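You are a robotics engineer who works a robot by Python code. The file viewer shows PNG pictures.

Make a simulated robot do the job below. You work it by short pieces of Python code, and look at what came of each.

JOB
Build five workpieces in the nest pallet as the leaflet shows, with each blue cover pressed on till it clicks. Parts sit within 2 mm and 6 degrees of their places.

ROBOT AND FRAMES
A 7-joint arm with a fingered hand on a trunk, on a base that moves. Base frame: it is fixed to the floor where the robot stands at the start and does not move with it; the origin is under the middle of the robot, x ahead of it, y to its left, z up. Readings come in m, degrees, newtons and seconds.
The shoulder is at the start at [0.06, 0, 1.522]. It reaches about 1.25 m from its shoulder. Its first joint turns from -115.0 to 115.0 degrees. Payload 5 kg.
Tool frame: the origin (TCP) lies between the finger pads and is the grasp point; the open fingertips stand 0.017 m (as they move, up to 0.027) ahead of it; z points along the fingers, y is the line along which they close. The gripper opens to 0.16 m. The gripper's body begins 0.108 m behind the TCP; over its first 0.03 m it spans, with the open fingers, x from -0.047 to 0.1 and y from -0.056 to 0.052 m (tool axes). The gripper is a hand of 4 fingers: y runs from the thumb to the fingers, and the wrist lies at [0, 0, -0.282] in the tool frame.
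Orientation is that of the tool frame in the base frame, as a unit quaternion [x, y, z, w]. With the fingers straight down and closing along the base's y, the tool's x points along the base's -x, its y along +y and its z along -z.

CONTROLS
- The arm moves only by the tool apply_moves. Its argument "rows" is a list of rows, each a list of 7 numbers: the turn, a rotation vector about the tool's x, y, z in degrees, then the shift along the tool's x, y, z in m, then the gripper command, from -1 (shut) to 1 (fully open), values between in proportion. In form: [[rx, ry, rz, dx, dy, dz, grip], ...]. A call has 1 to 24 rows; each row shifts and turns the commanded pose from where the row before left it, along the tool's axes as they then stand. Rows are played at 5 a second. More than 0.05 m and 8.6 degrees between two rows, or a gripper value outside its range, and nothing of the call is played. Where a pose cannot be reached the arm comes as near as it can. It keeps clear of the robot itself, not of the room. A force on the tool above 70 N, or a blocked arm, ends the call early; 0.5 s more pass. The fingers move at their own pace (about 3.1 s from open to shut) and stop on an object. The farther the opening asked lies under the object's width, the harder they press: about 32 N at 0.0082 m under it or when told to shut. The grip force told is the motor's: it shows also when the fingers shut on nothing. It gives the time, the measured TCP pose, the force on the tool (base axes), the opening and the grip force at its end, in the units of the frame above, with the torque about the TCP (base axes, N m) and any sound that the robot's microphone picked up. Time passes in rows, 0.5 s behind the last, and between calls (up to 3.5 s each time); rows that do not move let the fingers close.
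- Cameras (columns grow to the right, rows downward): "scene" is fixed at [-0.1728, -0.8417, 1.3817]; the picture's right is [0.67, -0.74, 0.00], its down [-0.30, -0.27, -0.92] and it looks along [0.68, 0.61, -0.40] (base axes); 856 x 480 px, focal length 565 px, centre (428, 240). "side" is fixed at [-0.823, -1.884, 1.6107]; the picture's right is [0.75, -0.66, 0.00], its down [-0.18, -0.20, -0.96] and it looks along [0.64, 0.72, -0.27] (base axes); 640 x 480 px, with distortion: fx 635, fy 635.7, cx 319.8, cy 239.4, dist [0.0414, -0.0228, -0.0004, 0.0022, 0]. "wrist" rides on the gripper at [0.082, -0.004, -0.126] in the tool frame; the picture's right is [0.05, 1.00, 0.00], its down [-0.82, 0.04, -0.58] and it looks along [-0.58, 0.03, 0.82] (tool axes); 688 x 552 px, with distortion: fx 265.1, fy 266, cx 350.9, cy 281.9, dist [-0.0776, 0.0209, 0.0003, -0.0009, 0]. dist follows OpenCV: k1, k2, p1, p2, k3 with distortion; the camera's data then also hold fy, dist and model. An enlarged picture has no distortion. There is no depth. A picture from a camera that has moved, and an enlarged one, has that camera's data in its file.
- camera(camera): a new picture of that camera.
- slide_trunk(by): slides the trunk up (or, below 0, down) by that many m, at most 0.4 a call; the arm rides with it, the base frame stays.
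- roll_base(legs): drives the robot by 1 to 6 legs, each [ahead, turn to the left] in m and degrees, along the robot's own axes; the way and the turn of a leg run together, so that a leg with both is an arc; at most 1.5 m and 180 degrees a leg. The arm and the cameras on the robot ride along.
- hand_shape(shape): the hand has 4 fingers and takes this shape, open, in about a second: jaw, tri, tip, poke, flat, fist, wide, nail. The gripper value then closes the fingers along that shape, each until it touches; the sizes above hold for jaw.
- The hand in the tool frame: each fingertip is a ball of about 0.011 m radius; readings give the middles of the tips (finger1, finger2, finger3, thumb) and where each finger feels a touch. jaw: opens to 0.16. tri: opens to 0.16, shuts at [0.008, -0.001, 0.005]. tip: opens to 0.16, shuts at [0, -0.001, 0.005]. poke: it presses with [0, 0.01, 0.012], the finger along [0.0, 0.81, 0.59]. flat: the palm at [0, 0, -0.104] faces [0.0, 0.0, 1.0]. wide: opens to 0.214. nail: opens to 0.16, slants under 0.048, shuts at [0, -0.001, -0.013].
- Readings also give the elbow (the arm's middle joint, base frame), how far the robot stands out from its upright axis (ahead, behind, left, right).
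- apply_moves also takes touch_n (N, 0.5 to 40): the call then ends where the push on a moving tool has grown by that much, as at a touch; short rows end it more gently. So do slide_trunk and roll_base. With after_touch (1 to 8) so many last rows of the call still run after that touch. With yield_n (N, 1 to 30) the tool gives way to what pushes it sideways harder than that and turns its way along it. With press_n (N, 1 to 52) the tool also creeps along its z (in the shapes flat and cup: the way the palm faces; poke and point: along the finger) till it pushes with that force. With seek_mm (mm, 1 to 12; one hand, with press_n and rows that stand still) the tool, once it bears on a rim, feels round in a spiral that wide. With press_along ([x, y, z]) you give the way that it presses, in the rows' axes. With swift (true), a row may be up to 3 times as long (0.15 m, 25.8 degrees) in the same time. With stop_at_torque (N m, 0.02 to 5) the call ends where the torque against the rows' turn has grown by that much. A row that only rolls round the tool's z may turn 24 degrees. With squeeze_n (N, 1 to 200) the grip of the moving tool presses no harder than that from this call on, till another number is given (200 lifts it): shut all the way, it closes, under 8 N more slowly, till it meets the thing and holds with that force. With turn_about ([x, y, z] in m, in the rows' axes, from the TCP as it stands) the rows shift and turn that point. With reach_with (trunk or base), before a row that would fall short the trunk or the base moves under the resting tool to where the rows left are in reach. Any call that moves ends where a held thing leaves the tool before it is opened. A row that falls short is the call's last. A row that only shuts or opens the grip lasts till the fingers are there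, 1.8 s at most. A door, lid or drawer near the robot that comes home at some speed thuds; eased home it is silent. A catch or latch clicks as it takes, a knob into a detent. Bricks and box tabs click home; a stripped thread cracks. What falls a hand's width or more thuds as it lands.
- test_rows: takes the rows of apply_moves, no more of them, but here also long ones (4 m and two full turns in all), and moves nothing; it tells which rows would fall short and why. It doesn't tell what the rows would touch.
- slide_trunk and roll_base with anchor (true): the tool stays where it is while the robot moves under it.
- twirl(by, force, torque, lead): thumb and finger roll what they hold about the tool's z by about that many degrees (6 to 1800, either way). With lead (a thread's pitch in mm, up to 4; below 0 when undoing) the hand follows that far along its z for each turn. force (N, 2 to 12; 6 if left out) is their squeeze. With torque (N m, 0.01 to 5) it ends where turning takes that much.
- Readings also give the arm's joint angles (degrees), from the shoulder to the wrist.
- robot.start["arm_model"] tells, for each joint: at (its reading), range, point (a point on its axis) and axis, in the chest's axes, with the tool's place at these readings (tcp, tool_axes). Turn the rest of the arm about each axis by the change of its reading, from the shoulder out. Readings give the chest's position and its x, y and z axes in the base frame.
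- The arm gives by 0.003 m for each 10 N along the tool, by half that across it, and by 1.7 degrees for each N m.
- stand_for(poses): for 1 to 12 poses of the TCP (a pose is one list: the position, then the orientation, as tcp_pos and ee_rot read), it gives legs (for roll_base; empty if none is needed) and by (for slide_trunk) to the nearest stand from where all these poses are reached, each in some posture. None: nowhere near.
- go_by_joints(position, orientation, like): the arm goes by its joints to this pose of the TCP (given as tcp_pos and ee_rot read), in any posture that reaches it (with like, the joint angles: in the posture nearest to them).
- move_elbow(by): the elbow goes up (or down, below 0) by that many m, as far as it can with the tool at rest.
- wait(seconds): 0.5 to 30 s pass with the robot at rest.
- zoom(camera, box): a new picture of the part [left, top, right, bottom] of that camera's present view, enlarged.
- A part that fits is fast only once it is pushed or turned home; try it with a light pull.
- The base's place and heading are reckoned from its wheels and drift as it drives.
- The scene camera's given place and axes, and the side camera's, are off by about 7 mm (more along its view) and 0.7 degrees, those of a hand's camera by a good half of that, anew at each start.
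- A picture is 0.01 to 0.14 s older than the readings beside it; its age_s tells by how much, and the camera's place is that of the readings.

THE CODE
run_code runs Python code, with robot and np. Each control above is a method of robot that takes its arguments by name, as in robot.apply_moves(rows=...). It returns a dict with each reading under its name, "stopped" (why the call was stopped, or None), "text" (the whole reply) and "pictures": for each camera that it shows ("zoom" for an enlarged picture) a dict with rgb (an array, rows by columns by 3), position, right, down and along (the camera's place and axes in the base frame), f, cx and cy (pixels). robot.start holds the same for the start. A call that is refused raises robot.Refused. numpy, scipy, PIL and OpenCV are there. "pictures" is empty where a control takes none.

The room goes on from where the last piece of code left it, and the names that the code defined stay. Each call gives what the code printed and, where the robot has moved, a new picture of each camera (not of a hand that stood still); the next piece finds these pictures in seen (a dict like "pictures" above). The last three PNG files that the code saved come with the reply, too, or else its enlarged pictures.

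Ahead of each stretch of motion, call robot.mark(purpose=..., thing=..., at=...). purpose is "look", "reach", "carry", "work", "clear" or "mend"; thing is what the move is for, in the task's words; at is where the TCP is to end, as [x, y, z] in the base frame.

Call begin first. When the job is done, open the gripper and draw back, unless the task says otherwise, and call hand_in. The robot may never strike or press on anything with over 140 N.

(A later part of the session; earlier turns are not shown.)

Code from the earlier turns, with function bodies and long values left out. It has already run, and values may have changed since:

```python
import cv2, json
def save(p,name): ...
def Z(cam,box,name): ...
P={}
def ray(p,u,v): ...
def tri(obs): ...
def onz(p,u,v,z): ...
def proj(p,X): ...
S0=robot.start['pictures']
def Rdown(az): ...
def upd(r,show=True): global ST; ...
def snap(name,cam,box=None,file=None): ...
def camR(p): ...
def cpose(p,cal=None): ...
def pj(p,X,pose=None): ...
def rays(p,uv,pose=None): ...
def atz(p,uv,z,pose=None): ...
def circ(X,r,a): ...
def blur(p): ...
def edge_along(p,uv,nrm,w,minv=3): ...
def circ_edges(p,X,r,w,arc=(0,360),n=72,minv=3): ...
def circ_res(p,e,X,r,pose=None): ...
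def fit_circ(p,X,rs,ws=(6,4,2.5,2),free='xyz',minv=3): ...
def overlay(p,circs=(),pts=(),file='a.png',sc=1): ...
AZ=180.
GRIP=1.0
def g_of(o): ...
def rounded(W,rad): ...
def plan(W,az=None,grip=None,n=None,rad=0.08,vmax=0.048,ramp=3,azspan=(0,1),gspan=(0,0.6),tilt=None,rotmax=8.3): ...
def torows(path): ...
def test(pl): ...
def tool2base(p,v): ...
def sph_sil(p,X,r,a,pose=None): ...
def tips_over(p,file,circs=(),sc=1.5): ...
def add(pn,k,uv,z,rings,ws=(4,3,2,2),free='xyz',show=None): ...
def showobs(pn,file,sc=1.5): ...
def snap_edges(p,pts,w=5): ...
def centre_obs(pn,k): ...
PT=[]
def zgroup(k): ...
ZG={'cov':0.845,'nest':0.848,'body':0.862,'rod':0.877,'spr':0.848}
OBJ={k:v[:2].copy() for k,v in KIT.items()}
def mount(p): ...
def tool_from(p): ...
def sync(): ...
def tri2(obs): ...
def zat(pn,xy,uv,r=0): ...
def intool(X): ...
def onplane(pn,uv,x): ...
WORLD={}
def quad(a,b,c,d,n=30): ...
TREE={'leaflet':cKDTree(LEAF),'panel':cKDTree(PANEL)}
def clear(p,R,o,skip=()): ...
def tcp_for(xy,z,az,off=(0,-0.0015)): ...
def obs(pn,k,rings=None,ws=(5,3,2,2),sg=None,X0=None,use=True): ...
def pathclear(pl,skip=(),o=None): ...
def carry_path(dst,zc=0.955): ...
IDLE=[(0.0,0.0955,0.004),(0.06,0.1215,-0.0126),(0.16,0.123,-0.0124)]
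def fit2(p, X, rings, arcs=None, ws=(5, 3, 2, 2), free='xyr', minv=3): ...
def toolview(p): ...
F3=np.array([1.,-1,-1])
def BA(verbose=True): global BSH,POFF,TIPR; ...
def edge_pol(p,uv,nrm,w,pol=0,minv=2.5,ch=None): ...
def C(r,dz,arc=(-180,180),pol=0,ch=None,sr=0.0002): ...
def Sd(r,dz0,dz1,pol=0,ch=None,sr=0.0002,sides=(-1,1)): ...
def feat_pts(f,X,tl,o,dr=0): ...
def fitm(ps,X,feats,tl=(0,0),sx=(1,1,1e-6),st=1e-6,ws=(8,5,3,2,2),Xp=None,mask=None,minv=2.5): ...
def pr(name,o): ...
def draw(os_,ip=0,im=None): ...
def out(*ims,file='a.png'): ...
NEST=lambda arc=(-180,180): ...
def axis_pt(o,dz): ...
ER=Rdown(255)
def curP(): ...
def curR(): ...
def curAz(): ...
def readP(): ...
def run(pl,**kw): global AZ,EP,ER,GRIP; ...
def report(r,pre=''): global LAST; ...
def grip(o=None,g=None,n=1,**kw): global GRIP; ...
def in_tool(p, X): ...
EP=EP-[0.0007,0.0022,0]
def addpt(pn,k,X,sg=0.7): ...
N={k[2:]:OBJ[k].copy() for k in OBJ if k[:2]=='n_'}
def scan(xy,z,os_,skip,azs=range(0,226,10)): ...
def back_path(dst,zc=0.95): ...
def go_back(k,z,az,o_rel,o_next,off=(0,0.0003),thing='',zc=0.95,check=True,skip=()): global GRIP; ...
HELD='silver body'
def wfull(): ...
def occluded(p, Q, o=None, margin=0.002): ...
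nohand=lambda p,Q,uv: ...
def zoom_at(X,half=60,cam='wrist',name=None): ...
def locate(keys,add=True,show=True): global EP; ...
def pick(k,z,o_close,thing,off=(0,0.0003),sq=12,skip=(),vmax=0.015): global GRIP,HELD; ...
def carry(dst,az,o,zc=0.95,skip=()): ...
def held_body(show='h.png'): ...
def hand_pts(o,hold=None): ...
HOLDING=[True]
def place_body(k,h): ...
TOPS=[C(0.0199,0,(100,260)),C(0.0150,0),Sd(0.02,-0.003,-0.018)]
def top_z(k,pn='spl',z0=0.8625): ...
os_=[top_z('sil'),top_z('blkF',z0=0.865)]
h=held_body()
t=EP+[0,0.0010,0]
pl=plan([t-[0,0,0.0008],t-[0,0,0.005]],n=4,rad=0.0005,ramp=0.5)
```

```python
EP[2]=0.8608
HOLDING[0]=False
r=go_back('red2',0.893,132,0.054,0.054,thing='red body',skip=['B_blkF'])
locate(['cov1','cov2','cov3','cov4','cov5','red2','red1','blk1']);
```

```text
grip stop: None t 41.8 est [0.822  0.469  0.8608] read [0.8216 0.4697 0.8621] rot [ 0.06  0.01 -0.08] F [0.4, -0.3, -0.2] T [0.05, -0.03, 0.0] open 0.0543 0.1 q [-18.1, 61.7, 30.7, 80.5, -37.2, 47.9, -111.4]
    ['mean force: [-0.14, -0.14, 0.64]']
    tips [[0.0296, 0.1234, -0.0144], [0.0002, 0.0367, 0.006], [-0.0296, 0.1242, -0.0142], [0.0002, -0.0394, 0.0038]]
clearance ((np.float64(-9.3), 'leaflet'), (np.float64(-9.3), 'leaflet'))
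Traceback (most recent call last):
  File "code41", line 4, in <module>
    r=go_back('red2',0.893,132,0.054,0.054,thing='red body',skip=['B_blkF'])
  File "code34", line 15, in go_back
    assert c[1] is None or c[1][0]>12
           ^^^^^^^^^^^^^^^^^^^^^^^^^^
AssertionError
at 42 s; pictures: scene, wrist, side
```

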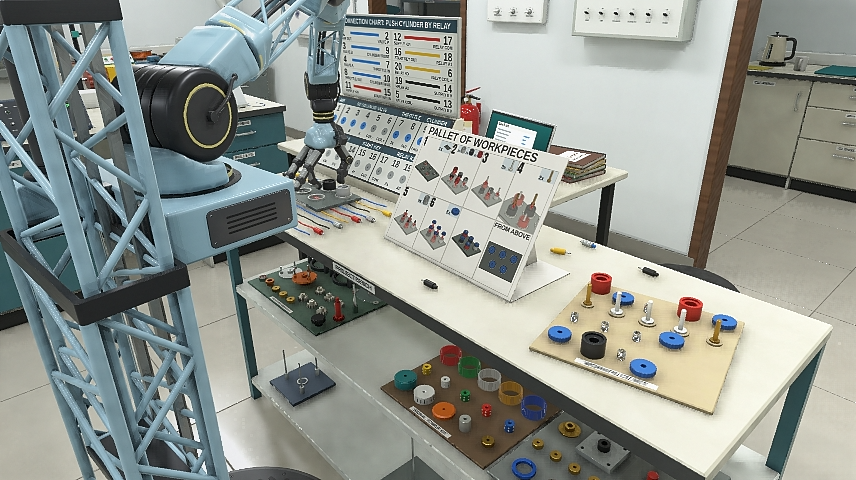

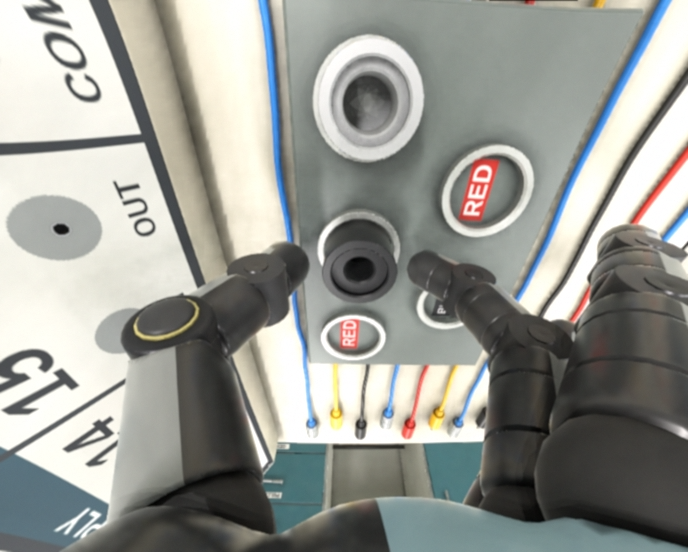

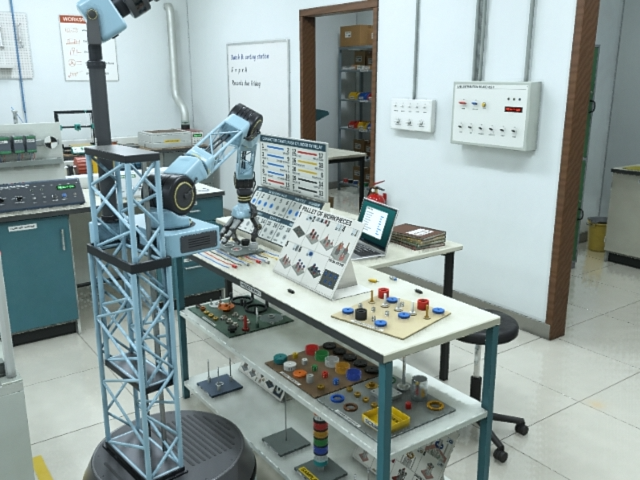

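```python
import itertools
def leafclear(path,o):
    H=hand_pts(o);m=1e9;pp_=curP();vals=[]
    for p,R,g in path:
        for q in ((p+pp_)/2,p):
            X=q+R.apply(H[:,:3]);vals.append(min((t.query(X)[0]-H[:,3]).min() for t in TREE.values()))
        pp_=p
    return np.array(vals)
def traverse(dst,az,g,o,zc,to_kit,need=0.03):
    a=curP();cands=[]
    for x1,y1,x2,y2 in itertools.product([0.62,0.59,0.56,0.53],[-0.31,-0.38,-0.45,-0.52],[0.66,0.63,0.59],[0.13,0.20,0.27]):
        V=[[x1,y1,zc+0.01],[x2,y2,zc+0.01]]
        if to_kit: V=V[::-1]
        W=[np.r_[a[:2],max(zc,a[2]+0.04)]]+V+[np.r_[dst[:2],max(zc,dst[2]+0.04)],dst]
        Cc=rounded([a]+W,[0.06,0.15,0.15,0.06]);cands.append((np.linalg.norm(np.diff(Cc,axis=0),axis=1).sum(),W))
    cands.sort(key=lambda c:c[0]);best=None
    for L,W in cands:
        pl=plan(W,az=az,grip=g,n=24,ramp=6,rad=[0.06,0.15,0.15,0.06],azspan=(0.18,0.82),gspan=(0.2,0.6))
        v=leafclear(pl[0],o);lim=min(need,min(v[:6].min(),v[-6:].min())-0.002)
        if best is None or v.min()>best[0]: best=(v.min(),pl)
        if v.min()>=lim: print('path',round(L,3),'via',W[1][:2],W[2][:2],'fixture clearance',round(v.min(),4));return pl
    raise RuntimeError(('no path',best[0]))
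def go_back(k,z,az,o_rel,o_next,off=(0,0.0003),thing='',zc=0.95,skip=()):
    dst=tcp_for(OBJ[k],z,az,off)
    if o_rel is not None:
        robot.mark(purpose='clear',thing=HELD,at=curP().tolist());grip(o=o_rel)
    HOLDING[0]=False
    pl=traverse(dst,az,g_of(o_next),max(o_next,0.08*(GRIP+1)),zc,True)
    c=pathclear(pl,skip);print('clearance',c[0]);assert c[0][0]>1
    robot.mark(purpose='reach',thing=thing,at=dst.tolist())
    return run(pl)
def carry(dst,az,o,zc=0.95,skip=()):
    HOLDING[0]=True
    pl=traverse(dst,az,GRIP,o,zc,False)
    c=pathclear(pl,skip,o=o);print('clearance',c[0])
    robot.mark(purpose='carry',thing=HELD,at=dst.tolist())
    r=run(pl);print('    tips',r['fingertips']);return r
EP[2]=0.8615
r=go_back('red2',0.893,132,None,0.054,thing='red body',skip=['B_blkF'])
locate(['cov1','cov2','cov3','cov4','cov5','red2','red1','blk1']);
```

```text
path 1.344 via [0.66, 0.13] [0.53, -0.45] fixture clearance 0.039
clearance (np.float64(9.1), 'ring_blkF')
24 rows swift e [-0.  -0.9 -1.5] stop: None t 47.1 est [ 0.807  -0.5928  0.8915] read [ 0.807  -0.5928  0.8915] rot [-0.15  0.08 -0.02] F [0.1, -0.4, -0.5] T [0.0, 0.0, 0.0] open 0.0543 0.2 q [43.0, 62.0, -2.1, 65.4, 2.6, 52.8, -87.5]
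   cov3 d [-0.4  -1.76] dr [0.18] [(45, 45)]
   cov4 d [-0.5  -1.75] dr [0.24] [(33, 45)]
   cov5 d [-0.23 -1.89] dr [0.18] [(45, 45)]
   red2 d [-0.23 -1.67] dr [0.23 0.24 0.7 ] [(49, 50), (29, 30), (28, 35)]
locate: est [ 0.807  -0.5928  0.8915] -> [ 0.8066 -0.5916  0.8911] res [-0.    0.02 -0.16 -0.08  0.07 -0.08  0.08  0.1 ]
at 47 s; pictures: scene, wrist, side, loc.png
```

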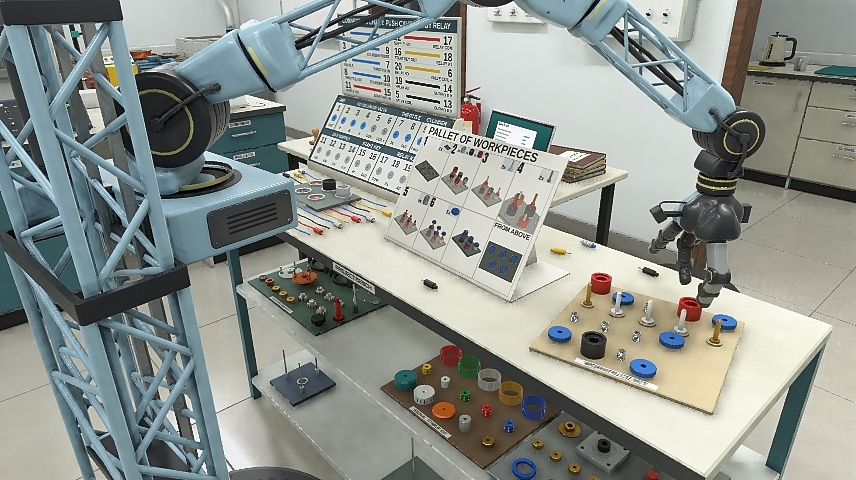

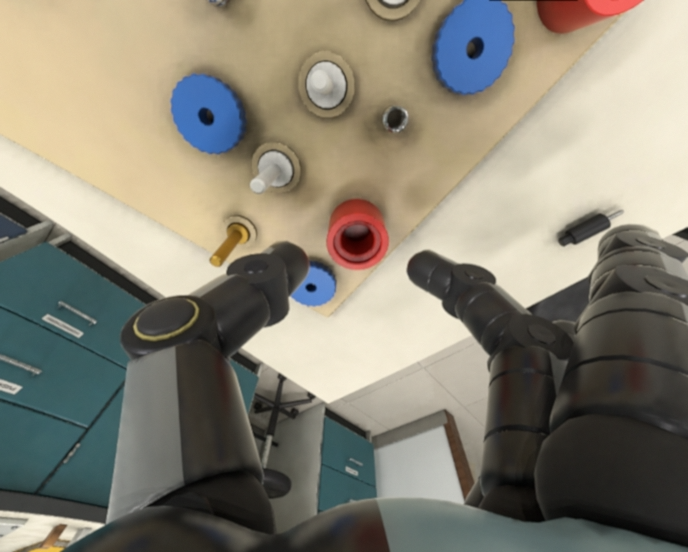

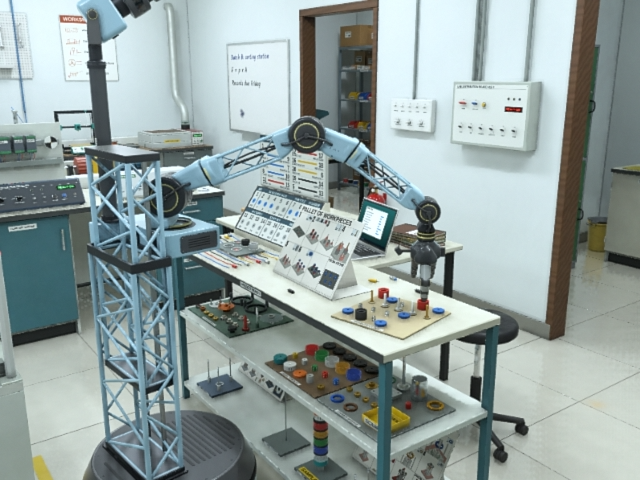

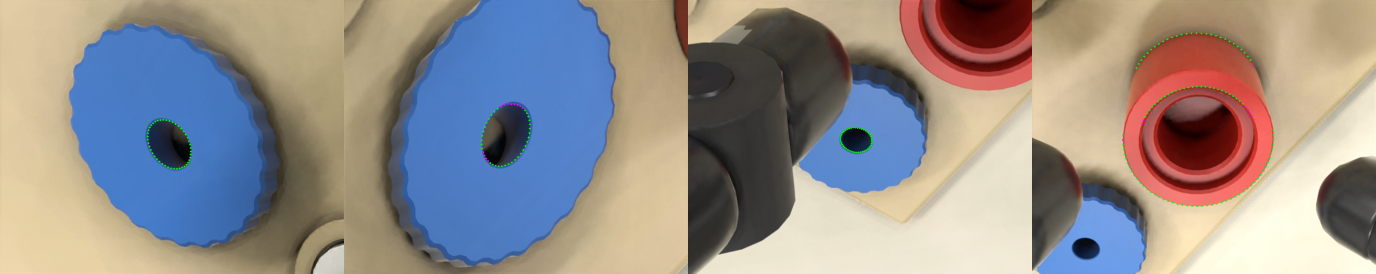

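```python
n1=zoom_at(np.r_[OBJ['sp5'],0.84],50,name='spr_top');n2=zoom_at(np.r_[OBJ['w2'],0.85],55,name='w2_top');n3=zoom_at(np.r_[OBJ['br2'],0.85],55,name='br2_side');n4=zoom_at(np.r_[OBJ['w3'],0.85],55,name='w3_side')
out(P[n1]['rgb'],P[n2]['rgb'],file='a.png');out(P[n3]['rgb'],P[n4]['rgb'],file='b.png')
r=pick('red2',0.8555,0.030,'red body')
locate(['cov2','cov3','cov4','cov5'],show=False)
HZ=ZG['body']-EP[2];print('top above tcp',HZ);h=held_body()
```

```text
clearance (np.float64(13.5), 'br2')
6 rows e [0.4 0.5 0.6] stop: None t 49.6 est [ 0.8071 -0.5918  0.8556] read [ 0.8074 -0.5914  0.8561] rot [-0.17  0.06 -0.03] F [0.7, 0.1, 0.3] T [-0.03, -0.02, 0.01] open 0.0377 11.5 q [42.9, 64.6, -1.9, 64.8, 2.5, 50.7, -87.3]
    ['mean force: [0.13, 0.09, 0.04]', 'touch: [-, [-0.0003, 0.02, 0.0043], -, [-0.0008, -0.0195, 0.0047]]']
    tips [[0.0291, 0.1114, -0.0033], [-0.0006, 0.0283, 0.0054], [-0.0309, 0.1099, -0.0038], [0.0006, -0.0305, 0.0035]]
   cov3 d [-0.76 -0.35] dr [0.2] [(45, 45)]
   cov4 d [-0.45 -0.05] dr [0.2] [(35, 45)]
locate: est [ 0.8071 -0.5918  0.8556] -> [ 0.8079 -0.5901  0.8556] res [-0.05  0.01  0.02 -0.04]
top above tcp 0.001272188622373105
held X [-0.69 -0.44  1.64] tilt [0.4 0.4] dr [ 0.24  0.3   0.03 -0.25] sd [0.21 0.04 0.32] [0.2 0.3] [(36, 36), (30, 32), (77, 90), (27, 35)]
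at 50 s; pictures: scene, wrist, side, a.png, b.png, h.png
```

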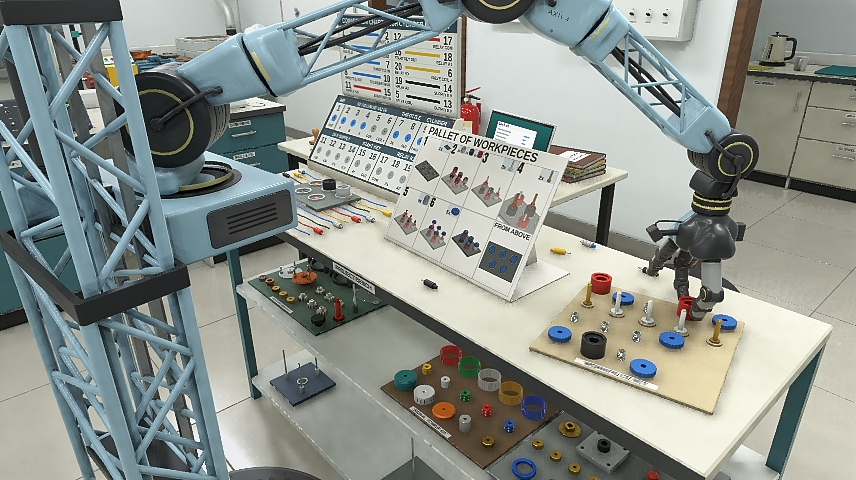

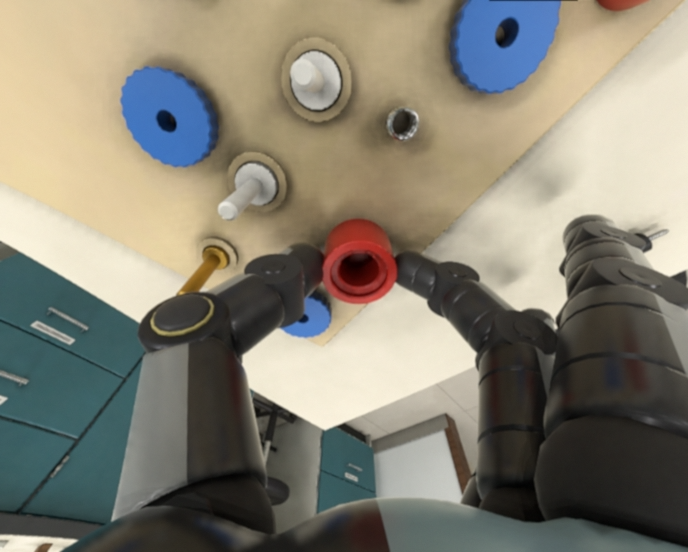

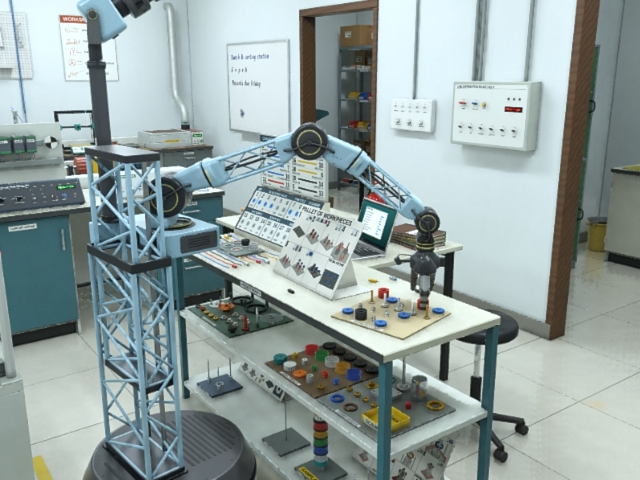

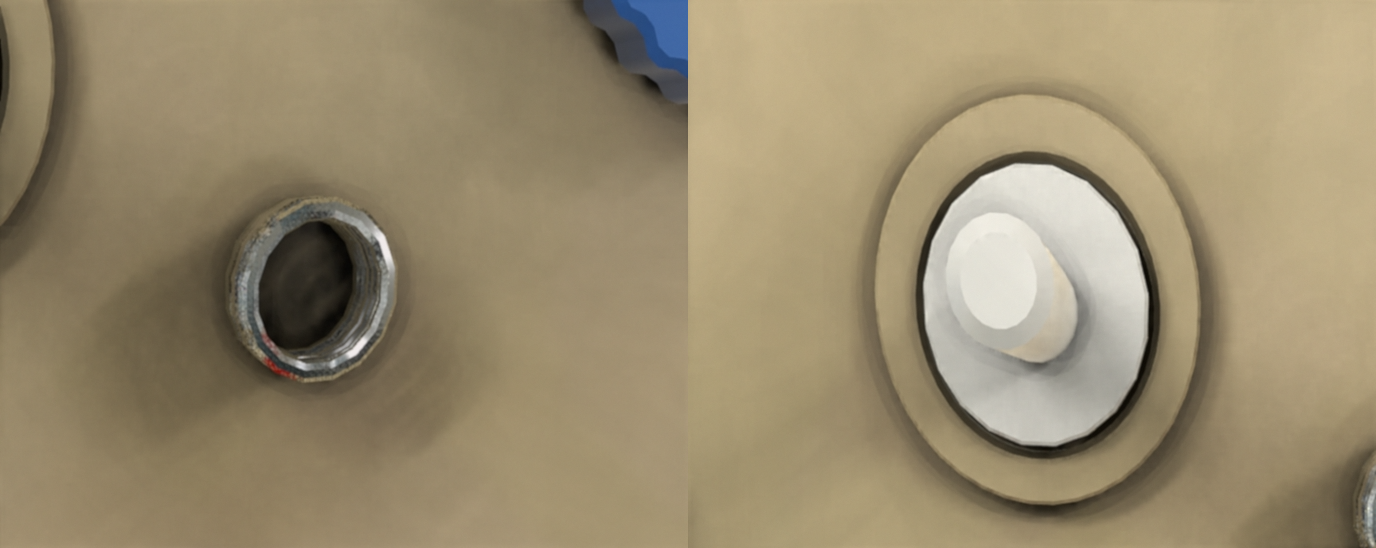

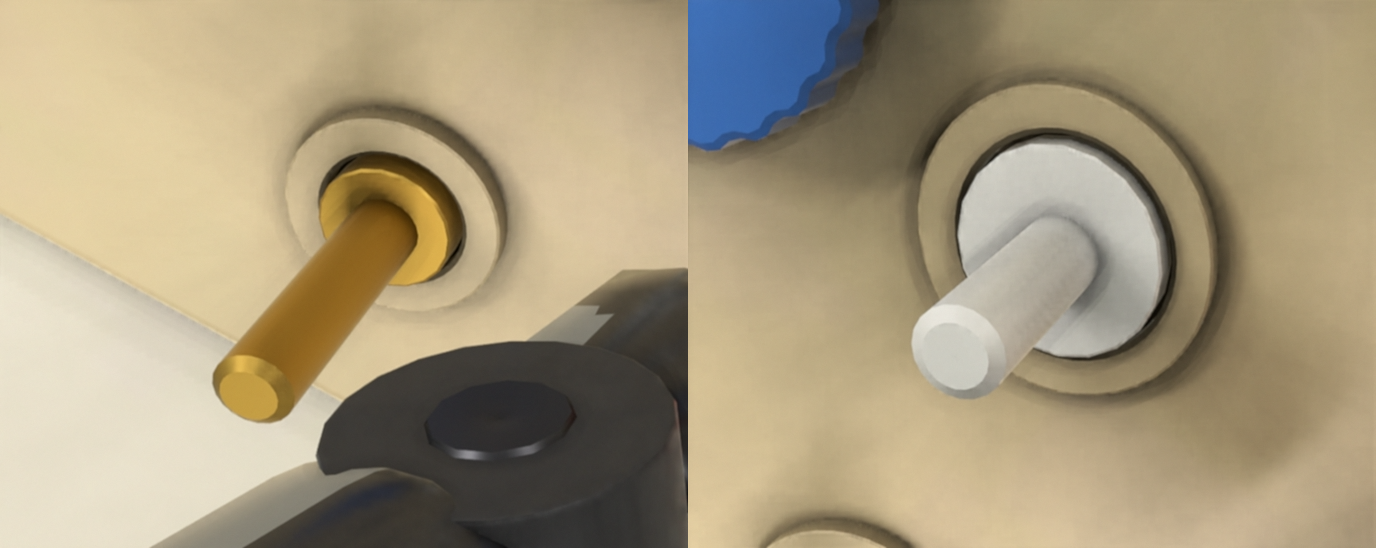

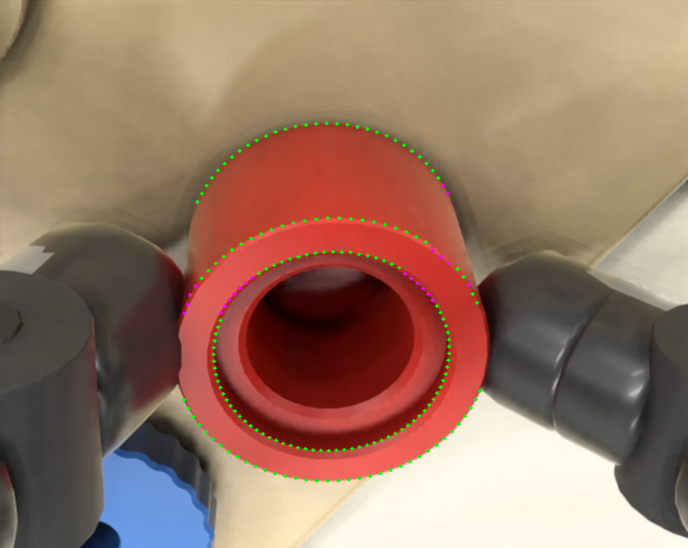

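```python
r=carry(tcp_for(N['redF'],0.876,228),228,0.036)
locate(['n_redN','n_blkN','n_redF'])
h=held_body();print('bottom',axis_pt(h,-0.028)*F3*1000)
```

```text
path 1.412 via [0.56, -0.45] [0.66, 0.13] fixture clearance 0.0308
clearance (np.float64(15.3), 'ring_redF')
24 rows swift e [-2.1 -0.3  1.8] stop: None t 55.1 est [0.8276 0.546  0.8778] read [0.8276 0.546  0.8778] rot [-0.24 -0.13  0.29] F [0.0, -0.1, -0.5] T [0.02, -0.02, -0.01] open 0.0377 12.3 q [-25.9, 64.3, 27.2, 69.2, -30.7, 53.2, -79.8]
    ['touch: [-, [0.0006, 0.0196, 0.0048], -, [0.0006, -0.0198, 0.0035]]']
    tips [[0.0296, 0.0969, 0.004], [-0.0006, 0.0283, 0.0054], [-0.0294, 0.0954, 0.0045], [0.0006, -0.0305, 0.0035]]
   n_blkN d [-0.63  1.82] dr [0.37 0.21] [(86, 90), (89, 90)]
   n_redF d [-0.45  1.67] dr [0.41 0.13] [(46, 90), (52, 90)]
locate: est [0.8276 0.546  0.8778] -> [0.8284 0.5446 0.8777] res [-0.04  0.13  0.01 -0.08]
held X [-1.43 -0.44  1.65] tilt [0.7 0.5] dr [ 0.26  0.39  0.01 -0.35] sd [0.22 0.04 0.32] [0.2 0.3] [(35, 36), (28, 32), (76, 90), (24, 35)]
bottom [-1.6734  0.095  26.3464]
at 55 s; pictures: scene, wrist, side, loc.png, h.png
```

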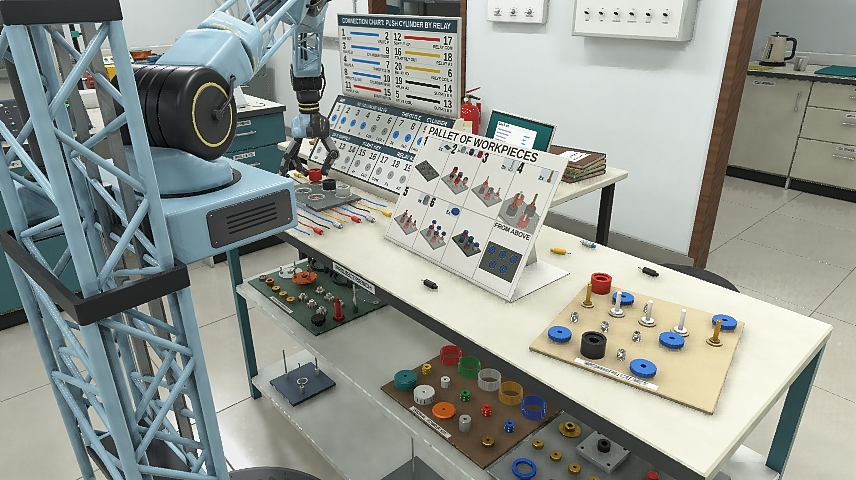

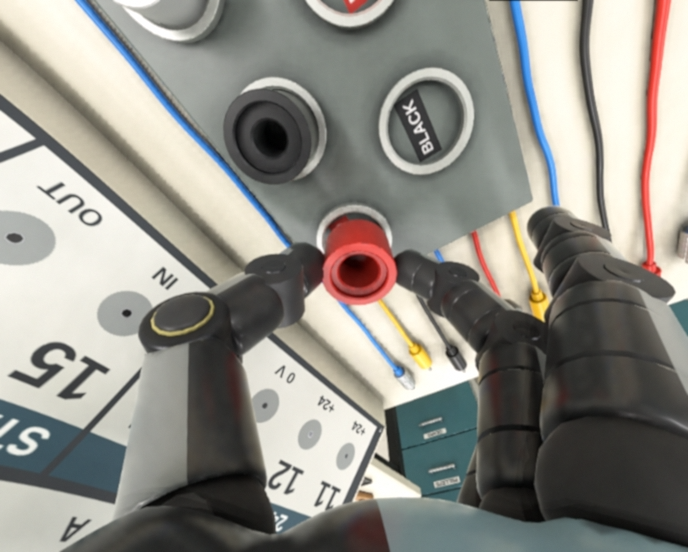

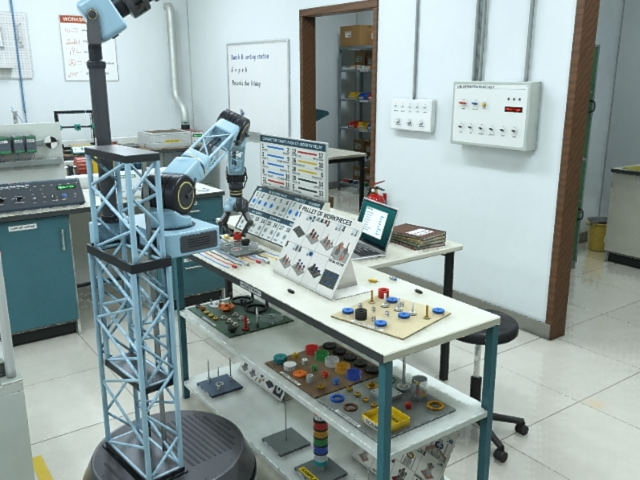

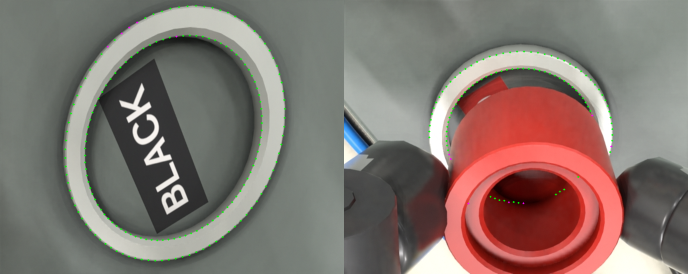

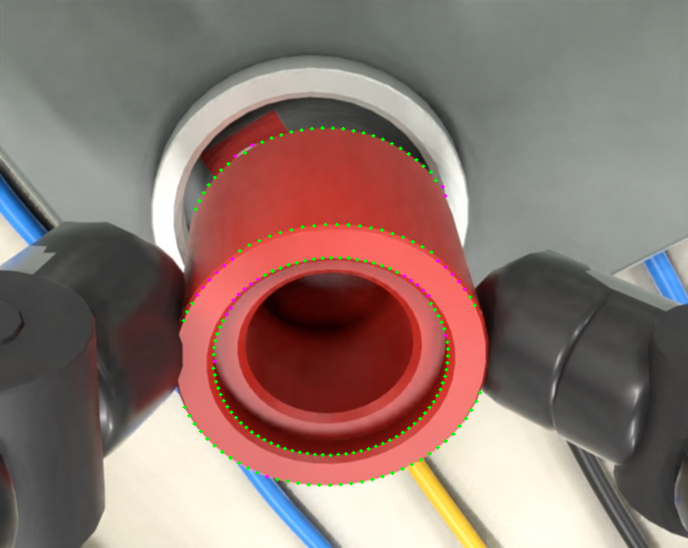

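```python
def place_body(k,h):
    hb=axis_pt(h,-0.028)*F3
    t=np.r_[N[k],0.8345]-ER.apply(hb);print('lateral fix',(t-EP)[:2]*1000)
    pl=plan([t+[0,0,0.011],t-[0,0,0.0008]],vmax=0.004,rad=0.003,ramp=2)
    r=run(pl,touch_n=10);print('bottom z',EP[2]-hb[2])
    WORLD['B_'+k]=(N[k],0.02,0.863)
    snap('pl','wrist',[272,170,452,330]);snap('spl','scene',[280,150,400,230]);o=top_z(k,z0=0.8635);out(P['pl']['rgb'],draw(o))
place_body('redF',h)
PT[:]=[o for o in PT if not(o[0][0]=='z' and o[1] in('n_blkF','n_redF') and abs(P[o[0]]['tcp'][1]-N[o[1][2:]][1])<0.01)]
BA()
```

```text
lateral fix [ 1.3801 -0.6061]
7 rows e [ 1.4  1.3 -0.3] stop: None t 56.8 est [0.8299 0.5442 0.86  ] read [0.8311 0.5453 0.8597] rot [-0.21 -0.28  0.29] F [-1.3, -0.2, 3.8] T [-0.01, 0.05, -0.01] open 0.0375 11.5 q [-26.1, 65.8, 26.8, 68.6, -30.9, 52.3, -79.9]
    ['touch: [-, [-0.0011, 0.0198, 0.0055], -, [-0.0006, -0.0199, 0.003]]']
bottom z 0.8336559498106045
redF X [831.01 545.16 863.26] tilt [-0.5  0.4] dr [ 0.02 -0.1  -0.15] sd [0.21 0.25 0.13] [0.4 0.4] [(35, 40), (86, 90), (18, 28)]
wrist [-4.9 -0.2  8.3] [0.18 0.17 0.17] sd [0.5 0.4 0.8] [0.06 0.07 0.06]
scene [-4.1 -3.5 -5.5] [-0.23 -0.31  0.53] sd [1.6 1.  1. ] [0.04 0.06 0.04]
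side [ 0.8 -2.2 -1.7] [0.83 0.27 0.21] sd [3.3 2.5 3.4] [0.06 0.08 0.05]
base [-0.0009 -0.001   0.0004] tipr [0.0105 0.0116] {'body': 0.8575, 'cov': 0.8403, 'nest': 0.8393} cost 23.57521341304875 323
[ 0.2891 -0.502   1.1117] [-0.06 -0.07  0.64] [ 0.01 -0.04  0.01]
[ 0.4214 -0.5017  1.1123] [-0.5  -0.99  0.22] [-0.02  0.03  0.02]
[ 0.606  -0.6801  0.8565] [-1.12  0.69  0.47] [-0.   -0.01  0.02]
[ 0.6062 -0.6772  0.8888] [-0.04  0.12 -0.67] [-0.01 -0.   -0.01]
[ 0.6712 -0.6634  0.8535] [1.15 0.68 0.93] [ 0.01 -0.   -0.01]
[ 0.6796 -0.6656  0.9152] [-0.15 -0.57 -0.71] [ 0.    0.01 -0.04]
[0.8034 0.3876 0.9021] [0.2  1.35 0.44] [ 0.01 -0.01 -0.01]
[ 0.8062 -0.5933  0.8912] [0.21 0.97 0.1 ] [ 0.03  0.   -0.03]
[ 0.8074 -0.5903  0.856 ] [ 0.38 -0.47 -0.23] [-0.   -0.    0.03]
[0.8121 0.3966 0.8714] [-0.28 -0.41 -0.63] [-0.01  0.   -0.  ]
[0.8199 0.4699 0.8828] [-0.25  0.15 -0.94] [-0.01  0.   -0.  ]
[0.821  0.4694 0.8654] [ 0.18 -0.46  0.07] [-0.    0.   -0.01]
[0.822  0.4704 0.8617] [-0.1  -0.16  0.33] [ 0.01 -0.    0.01]
[0.8278 0.5462 0.878 ] [ 0.45 -0.52 -0.18] [-0.   -0.    0.01]
{'blk1': [0.5846, -0.5135], 'blk2': [0.6049, -0.6789], 'cov1': [0.5876, -0.4494], 'cov2': [0.5887, -0.5974], 'cov3': [0.696, -0.6018], 'cov4': [0.7767, -0.4786], 'cov5': [0.815, -0.6508], 'n_blkF': [0.821, 0.4709], 'n_blkN': [0.7581, 0.5172], 'n_redF': [0.8306, 0.5465], 'n_redN': [0.7486, 0.4416], 'n_sil': [0.8113, 0.3951], 'red1': [0.7911, -0.4237], 'red2': [0.8069, -0.592], 'sil': [0.6705, -0.6645]}
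at 57 s; pictures: scene, wrist, side, a.png
```

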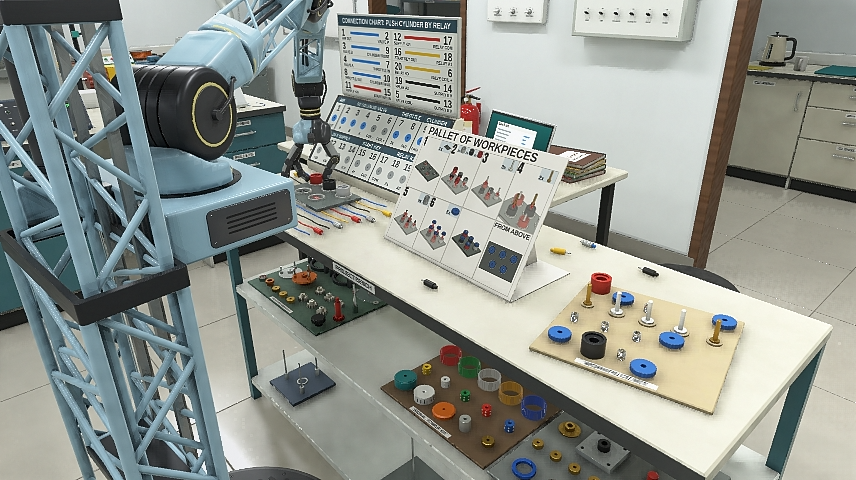

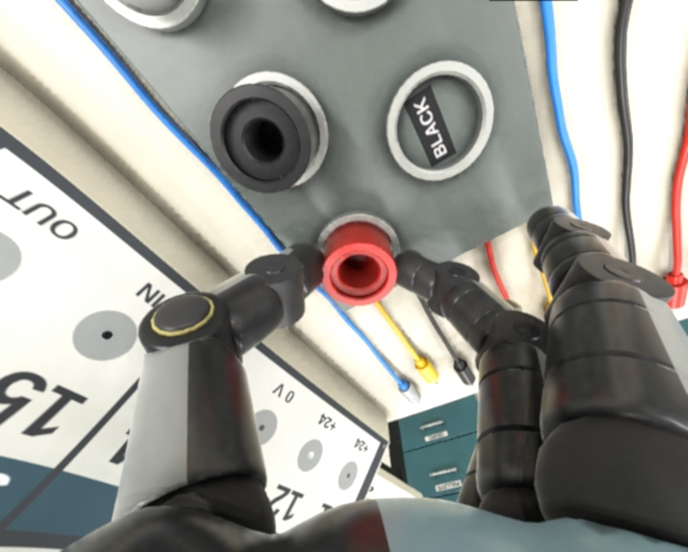

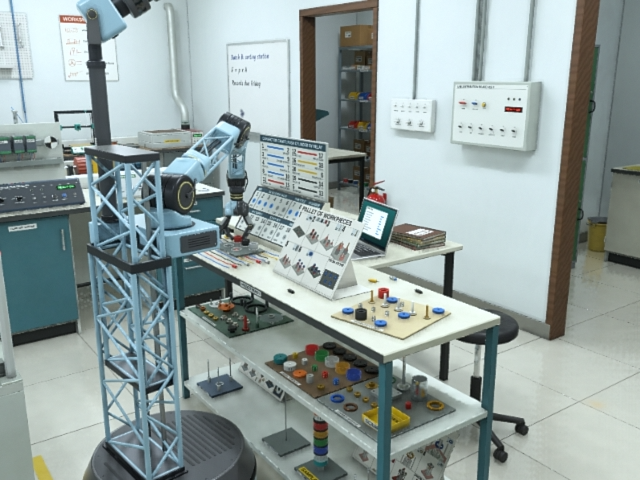

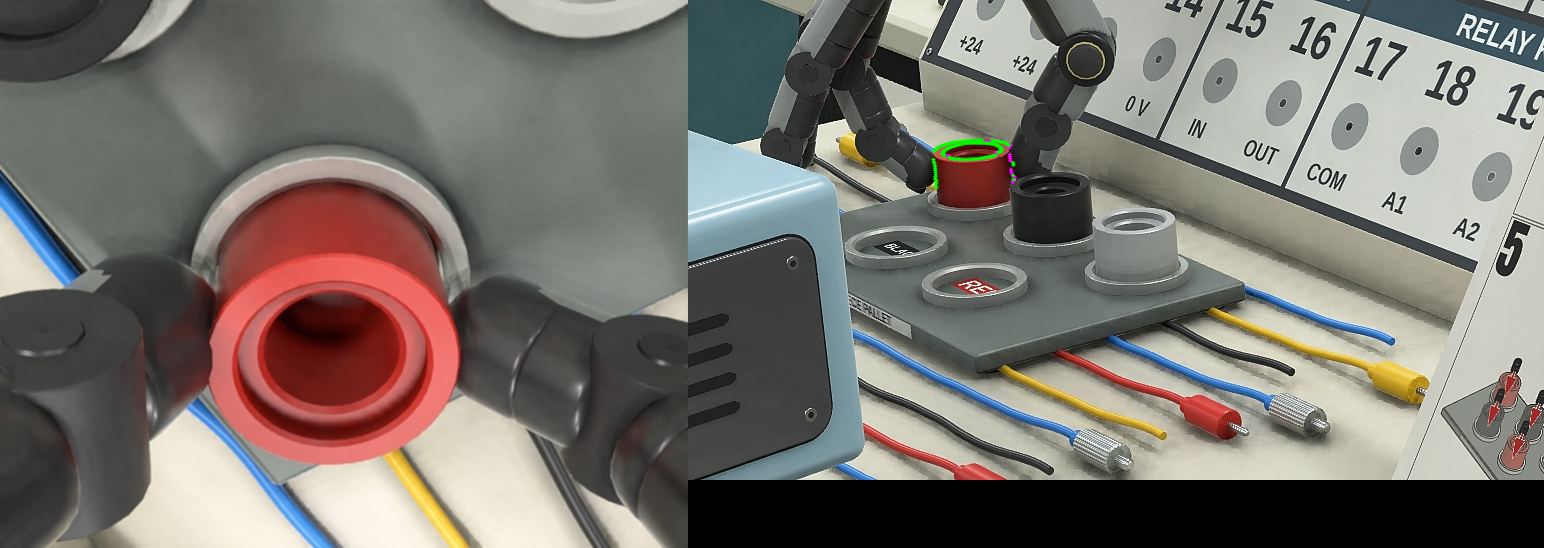

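```python
N={k[2:]:OBJ[k].copy() for k in OBJ if k[:2]=='n_'}
EP=EP+[-0.0002,0.0011,0.0003]
p=dict(S0['wrist'],cam='wrist');o,d=rays(p,[(430,339),(434,495)]);n=np.cross(d[0],d[1])
for pn,uv in [('l3',(791,173)),('l4',(619,467))]:
    o2_,d2=rays(P[pn],uv);print(o2_+d2[0]*((o-o2_)@n)/(d2[0]@n))
print(tri2([('l3',(791,173)),('l5',(505,142))]),tri2([('l3',(145,15)),('l5',(232,61))]))
_hp=hand_pts
def hand_pts(o,hold=None): return np.r_[_hp(o,hold),[[-0.055,0,-0.14,0.022],[0,0,-0.282,0.068]]]
for a in (35,40,45,50,55):
    print(a,[clear(tcp_for(OBJ['red1'],z,a),Rdown(a),0.054,['red1']) for z in (0.856,0.89,0.95)])
```

```text
[ 0.7944 -0.3271  1.0841]
[ 0.6423 -0.309   0.8227]
(array([ 0.7851, -0.332 ,  1.0873]), array([0.2, 0.2])) (array([0.8254, 0.0706, 1.0908]), array([0.2, 0.2]))
35 [(np.float64(13.0), 'cov4'), (np.float64(23.9), 'leaflet'), (np.float64(23.8), 'leaflet')]
40 [(np.float64(16.2), 'cov4'), (np.float64(25.1), 'leaflet'), (np.float64(24.9), 'leaflet')]
45 [(np.float64(19.4), 'cov4'), (np.float64(26.3), 'leaflet'), (np.float64(26.1), 'leaflet')]
50 [(np.float64(21.4), 'leaflet'), (np.float64(26.2), 'leaflet'), (np.float64(27.5), 'leaflet')]
55 [(np.float64(14.8), 'leaflet'), (np.float64(19.8), 'leaflet'), (np.float64(28.3), 'leaflet')]
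at 57 s; pictures: none, as the robot has not moved
```

```python
def traverse(dst,az,g,o,zc,to_kit,need=0.03):
    a=curP();cands=[];kit=dst if to_kit else a
    for x1,y1,x2,y2 in itertools.product([0.62,0.59,0.56,0.53],[-0.31,-0.38,-0.45,-0.52],[0.66,0.63,0.59],[0.13,0.20,0.27]):
        V=[[x1,y1,zc+0.01],[x2,y2,zc+0.01]]
        if to_kit: V=V[::-1]
        W=[np.r_[a[:2],max(zc,a[2]+0.04)]]+V+[np.r_[dst[:2],max(zc,dst[2]+0.04)],dst]
        Cc=rounded([a]+W,[0.06,0.15,0.15,0.06]);cands.append((np.linalg.norm(np.diff(Cc,axis=0),axis=1).sum(),W))
    cands.sort(key=lambda c:c[0]);best=None
    for L,W in cands:
      for sp in ([(0.18,0.82),(0.15,0.65),(0.35,0.85)] if abs(az-AZ)>30 else [(0.18,0.82)]):
        pl=plan(W,az=az,grip=g,n=24,ramp=6,rad=[0.06,0.15,0.15,0.06],azspan=sp,gspan=(0.2,0.6))
        v=leafclear(pl[0],o);lim=min(need,min(v[:6].min(),v[-6:].min())-0.002)
        if best is None or v.min()>best[0]: best=(v.min(),pl)
        if v.min()>=lim: print('path',round(L,3),'via',W[1][:2],W[2][:2],sp,'fixture clearance',round(v.min(),4));return pl
    raise RuntimeError(('no path',best[0]))
for k in ['blk1','red1','cov1','cov2','cov3','cov4','cov5']: WORLD[k]=(OBJ[k].copy(),)+WORLD[k][1:]
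HOLDING[0]=False
pl=traverse(tcp_for(OBJ['red1'],0.893,43),43,g_of(0.054),0.054,0.95,True);test(pl)
print(np.array([np.r_[p,np.degrees(np.arctan2(R.as_matrix()[1,0],R.as_matrix()[0,0]))] for p,R,g in pl[0]]))
```

```text
path 1.429 via [0.59, 0.13] [0.53, -0.52] (0.18, 0.82) fixture clearance 0.025
every row is in reach
fingertips at the last pose, as now bent (base frame): [[0.881, -0.477, 0.887], [0.812, -0.447, 0.886], [0.835, -0.517, 0.887], [0.772, -0.405, 0.888]]
[[   0.8297    0.5453    0.8669 -132.    ]
 [   0.8297    0.5453    0.8868 -132.    ]
 [   0.8273    0.5411    0.9193 -132.    ]
 [   0.8105    0.512     0.9484 -132.    ]
 [   0.7809    0.4606    0.952  -136.6229]
 [   0.7445    0.3976    0.9536 -145.1948]
 [   0.7048    0.3289    0.9552 -155.6046]
 [   0.6652    0.2602    0.9569 -167.5459]
 [   0.6295    0.1894    0.9583  179.2877]
 [   0.6022    0.1149    0.9593  165.2023]
 [   0.5839    0.0377    0.9599  150.5043]
 [   0.5742   -0.041     0.96    135.5   ]
 [   0.5669   -0.12      0.96    120.4957]
 [   0.5596   -0.1991    0.96    105.7977]
 [   0.5523   -0.2781    0.96     91.7123]
 [   0.545    -0.3571    0.96     78.5459]
 [   0.5469   -0.436     0.9596   66.6046]
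 [   0.6022   -0.4836    0.9573   56.1948]
 [   0.6727   -0.4682    0.9546   47.6229]
 [   0.7286   -0.4479    0.9524   43.    ]
 [   0.771    -0.4325    0.9439   43.    ]
 [   0.7903   -0.4255    0.9193   43.    ]
 [   0.7922   -0.4248    0.8996   43.    ]
 [   0.7922   -0.4248    0.893    43.    ]]
at 57 s; pictures: scene, wrist, side
```

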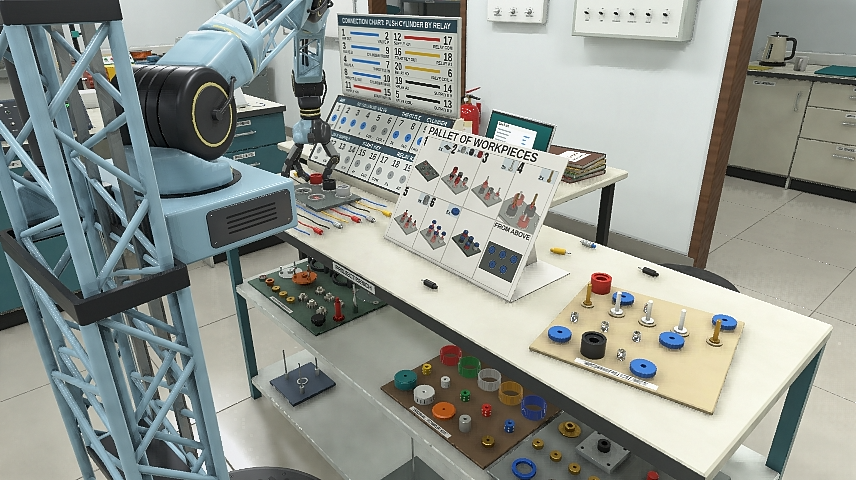

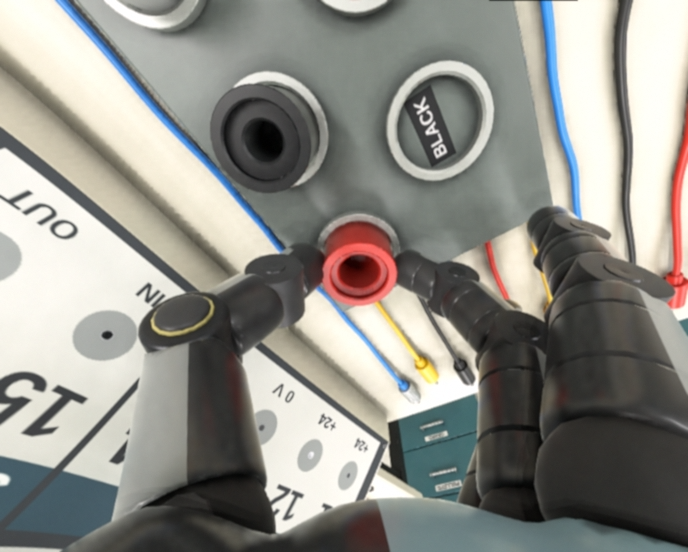

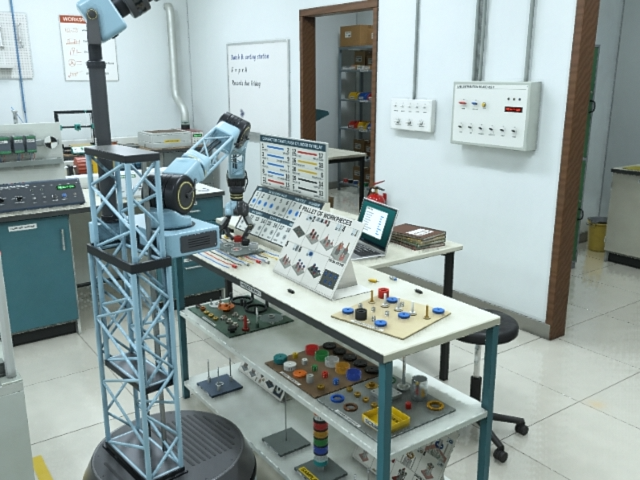

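```python
def smooth(path):
    ps=[curP()]+[p for p,R,g in path]+[path[-1][0]]
    return [((ps[i]+2*ps[i+1]+ps[i+2])/4,R,g) for i,(p,R,g) in enumerate(path)]
def traverse(dst,az,g,o,zc,to_kit,need=0.04):
    a=curP();cands=[]
    for x1,y1,x2,y2 in itertools.product([0.62,0.59,0.56,0.53],[-0.31,-0.38,-0.45,-0.52,-0.57],[0.66,0.63,0.59],[0.13,0.20,0.27]):
        V=[[x1,y1,zc+0.01],[x2,y2,zc+0.01]]
        if to_kit: V=V[::-1]
        W=[np.r_[a[:2],max(zc,a[2]+0.04)]]+V+[np.r_[dst[:2],max(zc,dst[2]+0.04)],dst]
        Cc=rounded([a]+W,[0.06,0.2,0.2,0.06]);cands.append((np.linalg.norm(np.diff(Cc,axis=0),axis=1).sum(),W))
    cands.sort(key=lambda c:c[0]);best=None
    for L,W in cands:
      for sp in ([(0.18,0.82),(0.15,0.65),(0.35,0.85)] if abs(az-AZ)>30 else [(0.18,0.82)]):
        pl=plan(W,az=az,grip=g,n=24,ramp=6,rad=[0.06,0.2,0.2,0.06],azspan=sp,gspan=(0.2,0.6))
        v=leafclear(pl[0],o);e0=min(need,v[:4].min()-0.002);e1=min(need,v[-4:].min()-0.002)
        lim=np.interp(np.arange(48),[0,7,14,33,40,47],[e0,e0,need,need,e1,e1])
        m=(v-lim).min()
        if m>=0: m=(leafclear(smooth(pl[0]),o)-lim+0.003).min()
        if best is None or m>best[0]: best=(m,pl)
        if m>=0: print('path',round(L,3),'via',W[1][:2],W[2][:2],sp,'fixture clearance',round(v.min(),4));return pl
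    raise RuntimeError(('no path',best[0]))
r=go_back('red1',0.893,43,0.054,0.054,thing='red body',skip=['B_redF'])
locate(['cov1','cov2','cov3','cov4','cov5','red1','blk1']);
```

```text
grip stop: None t 58.5 est [0.8297 0.5453 0.8603] read [0.8303 0.5443 0.8584] rot [-0.17 -0.1   0.31] F [0.2, 0.0, -0.3] T [0.0, -0.02, 0.04] open 0.0545 0.1 q [-26.1, 65.8, 26.8, 68.6, -31.0, 52.3, -79.9]
    ['mean force: [-0.33, -0.2, 1.25]']
    tips [[0.0307, 0.1227, -0.0131], [0.0006, 0.038, 0.007], [-0.0302, 0.1245, -0.0144], [-0.0005, -0.0404, 0.0043]]
Traceback (most recent call last):
  File "code48", line 23, in <module>
    r=go_back('red1',0.893,43,0.054,0.054,thing='red body',skip=['B_redF'])
  File "code42", line 29, in go_back
    pl=traverse(dst,az,g_of(o_next),max(o_next,0.08*(GRIP+1)),zc,True)
  File "code48", line 22, in traverse
    raise RuntimeError(('no path',best[0]))
RuntimeError: ('no path', np.float64(-0.004898585622388658))
at 58 s; pictures: scene, wrist, side
```

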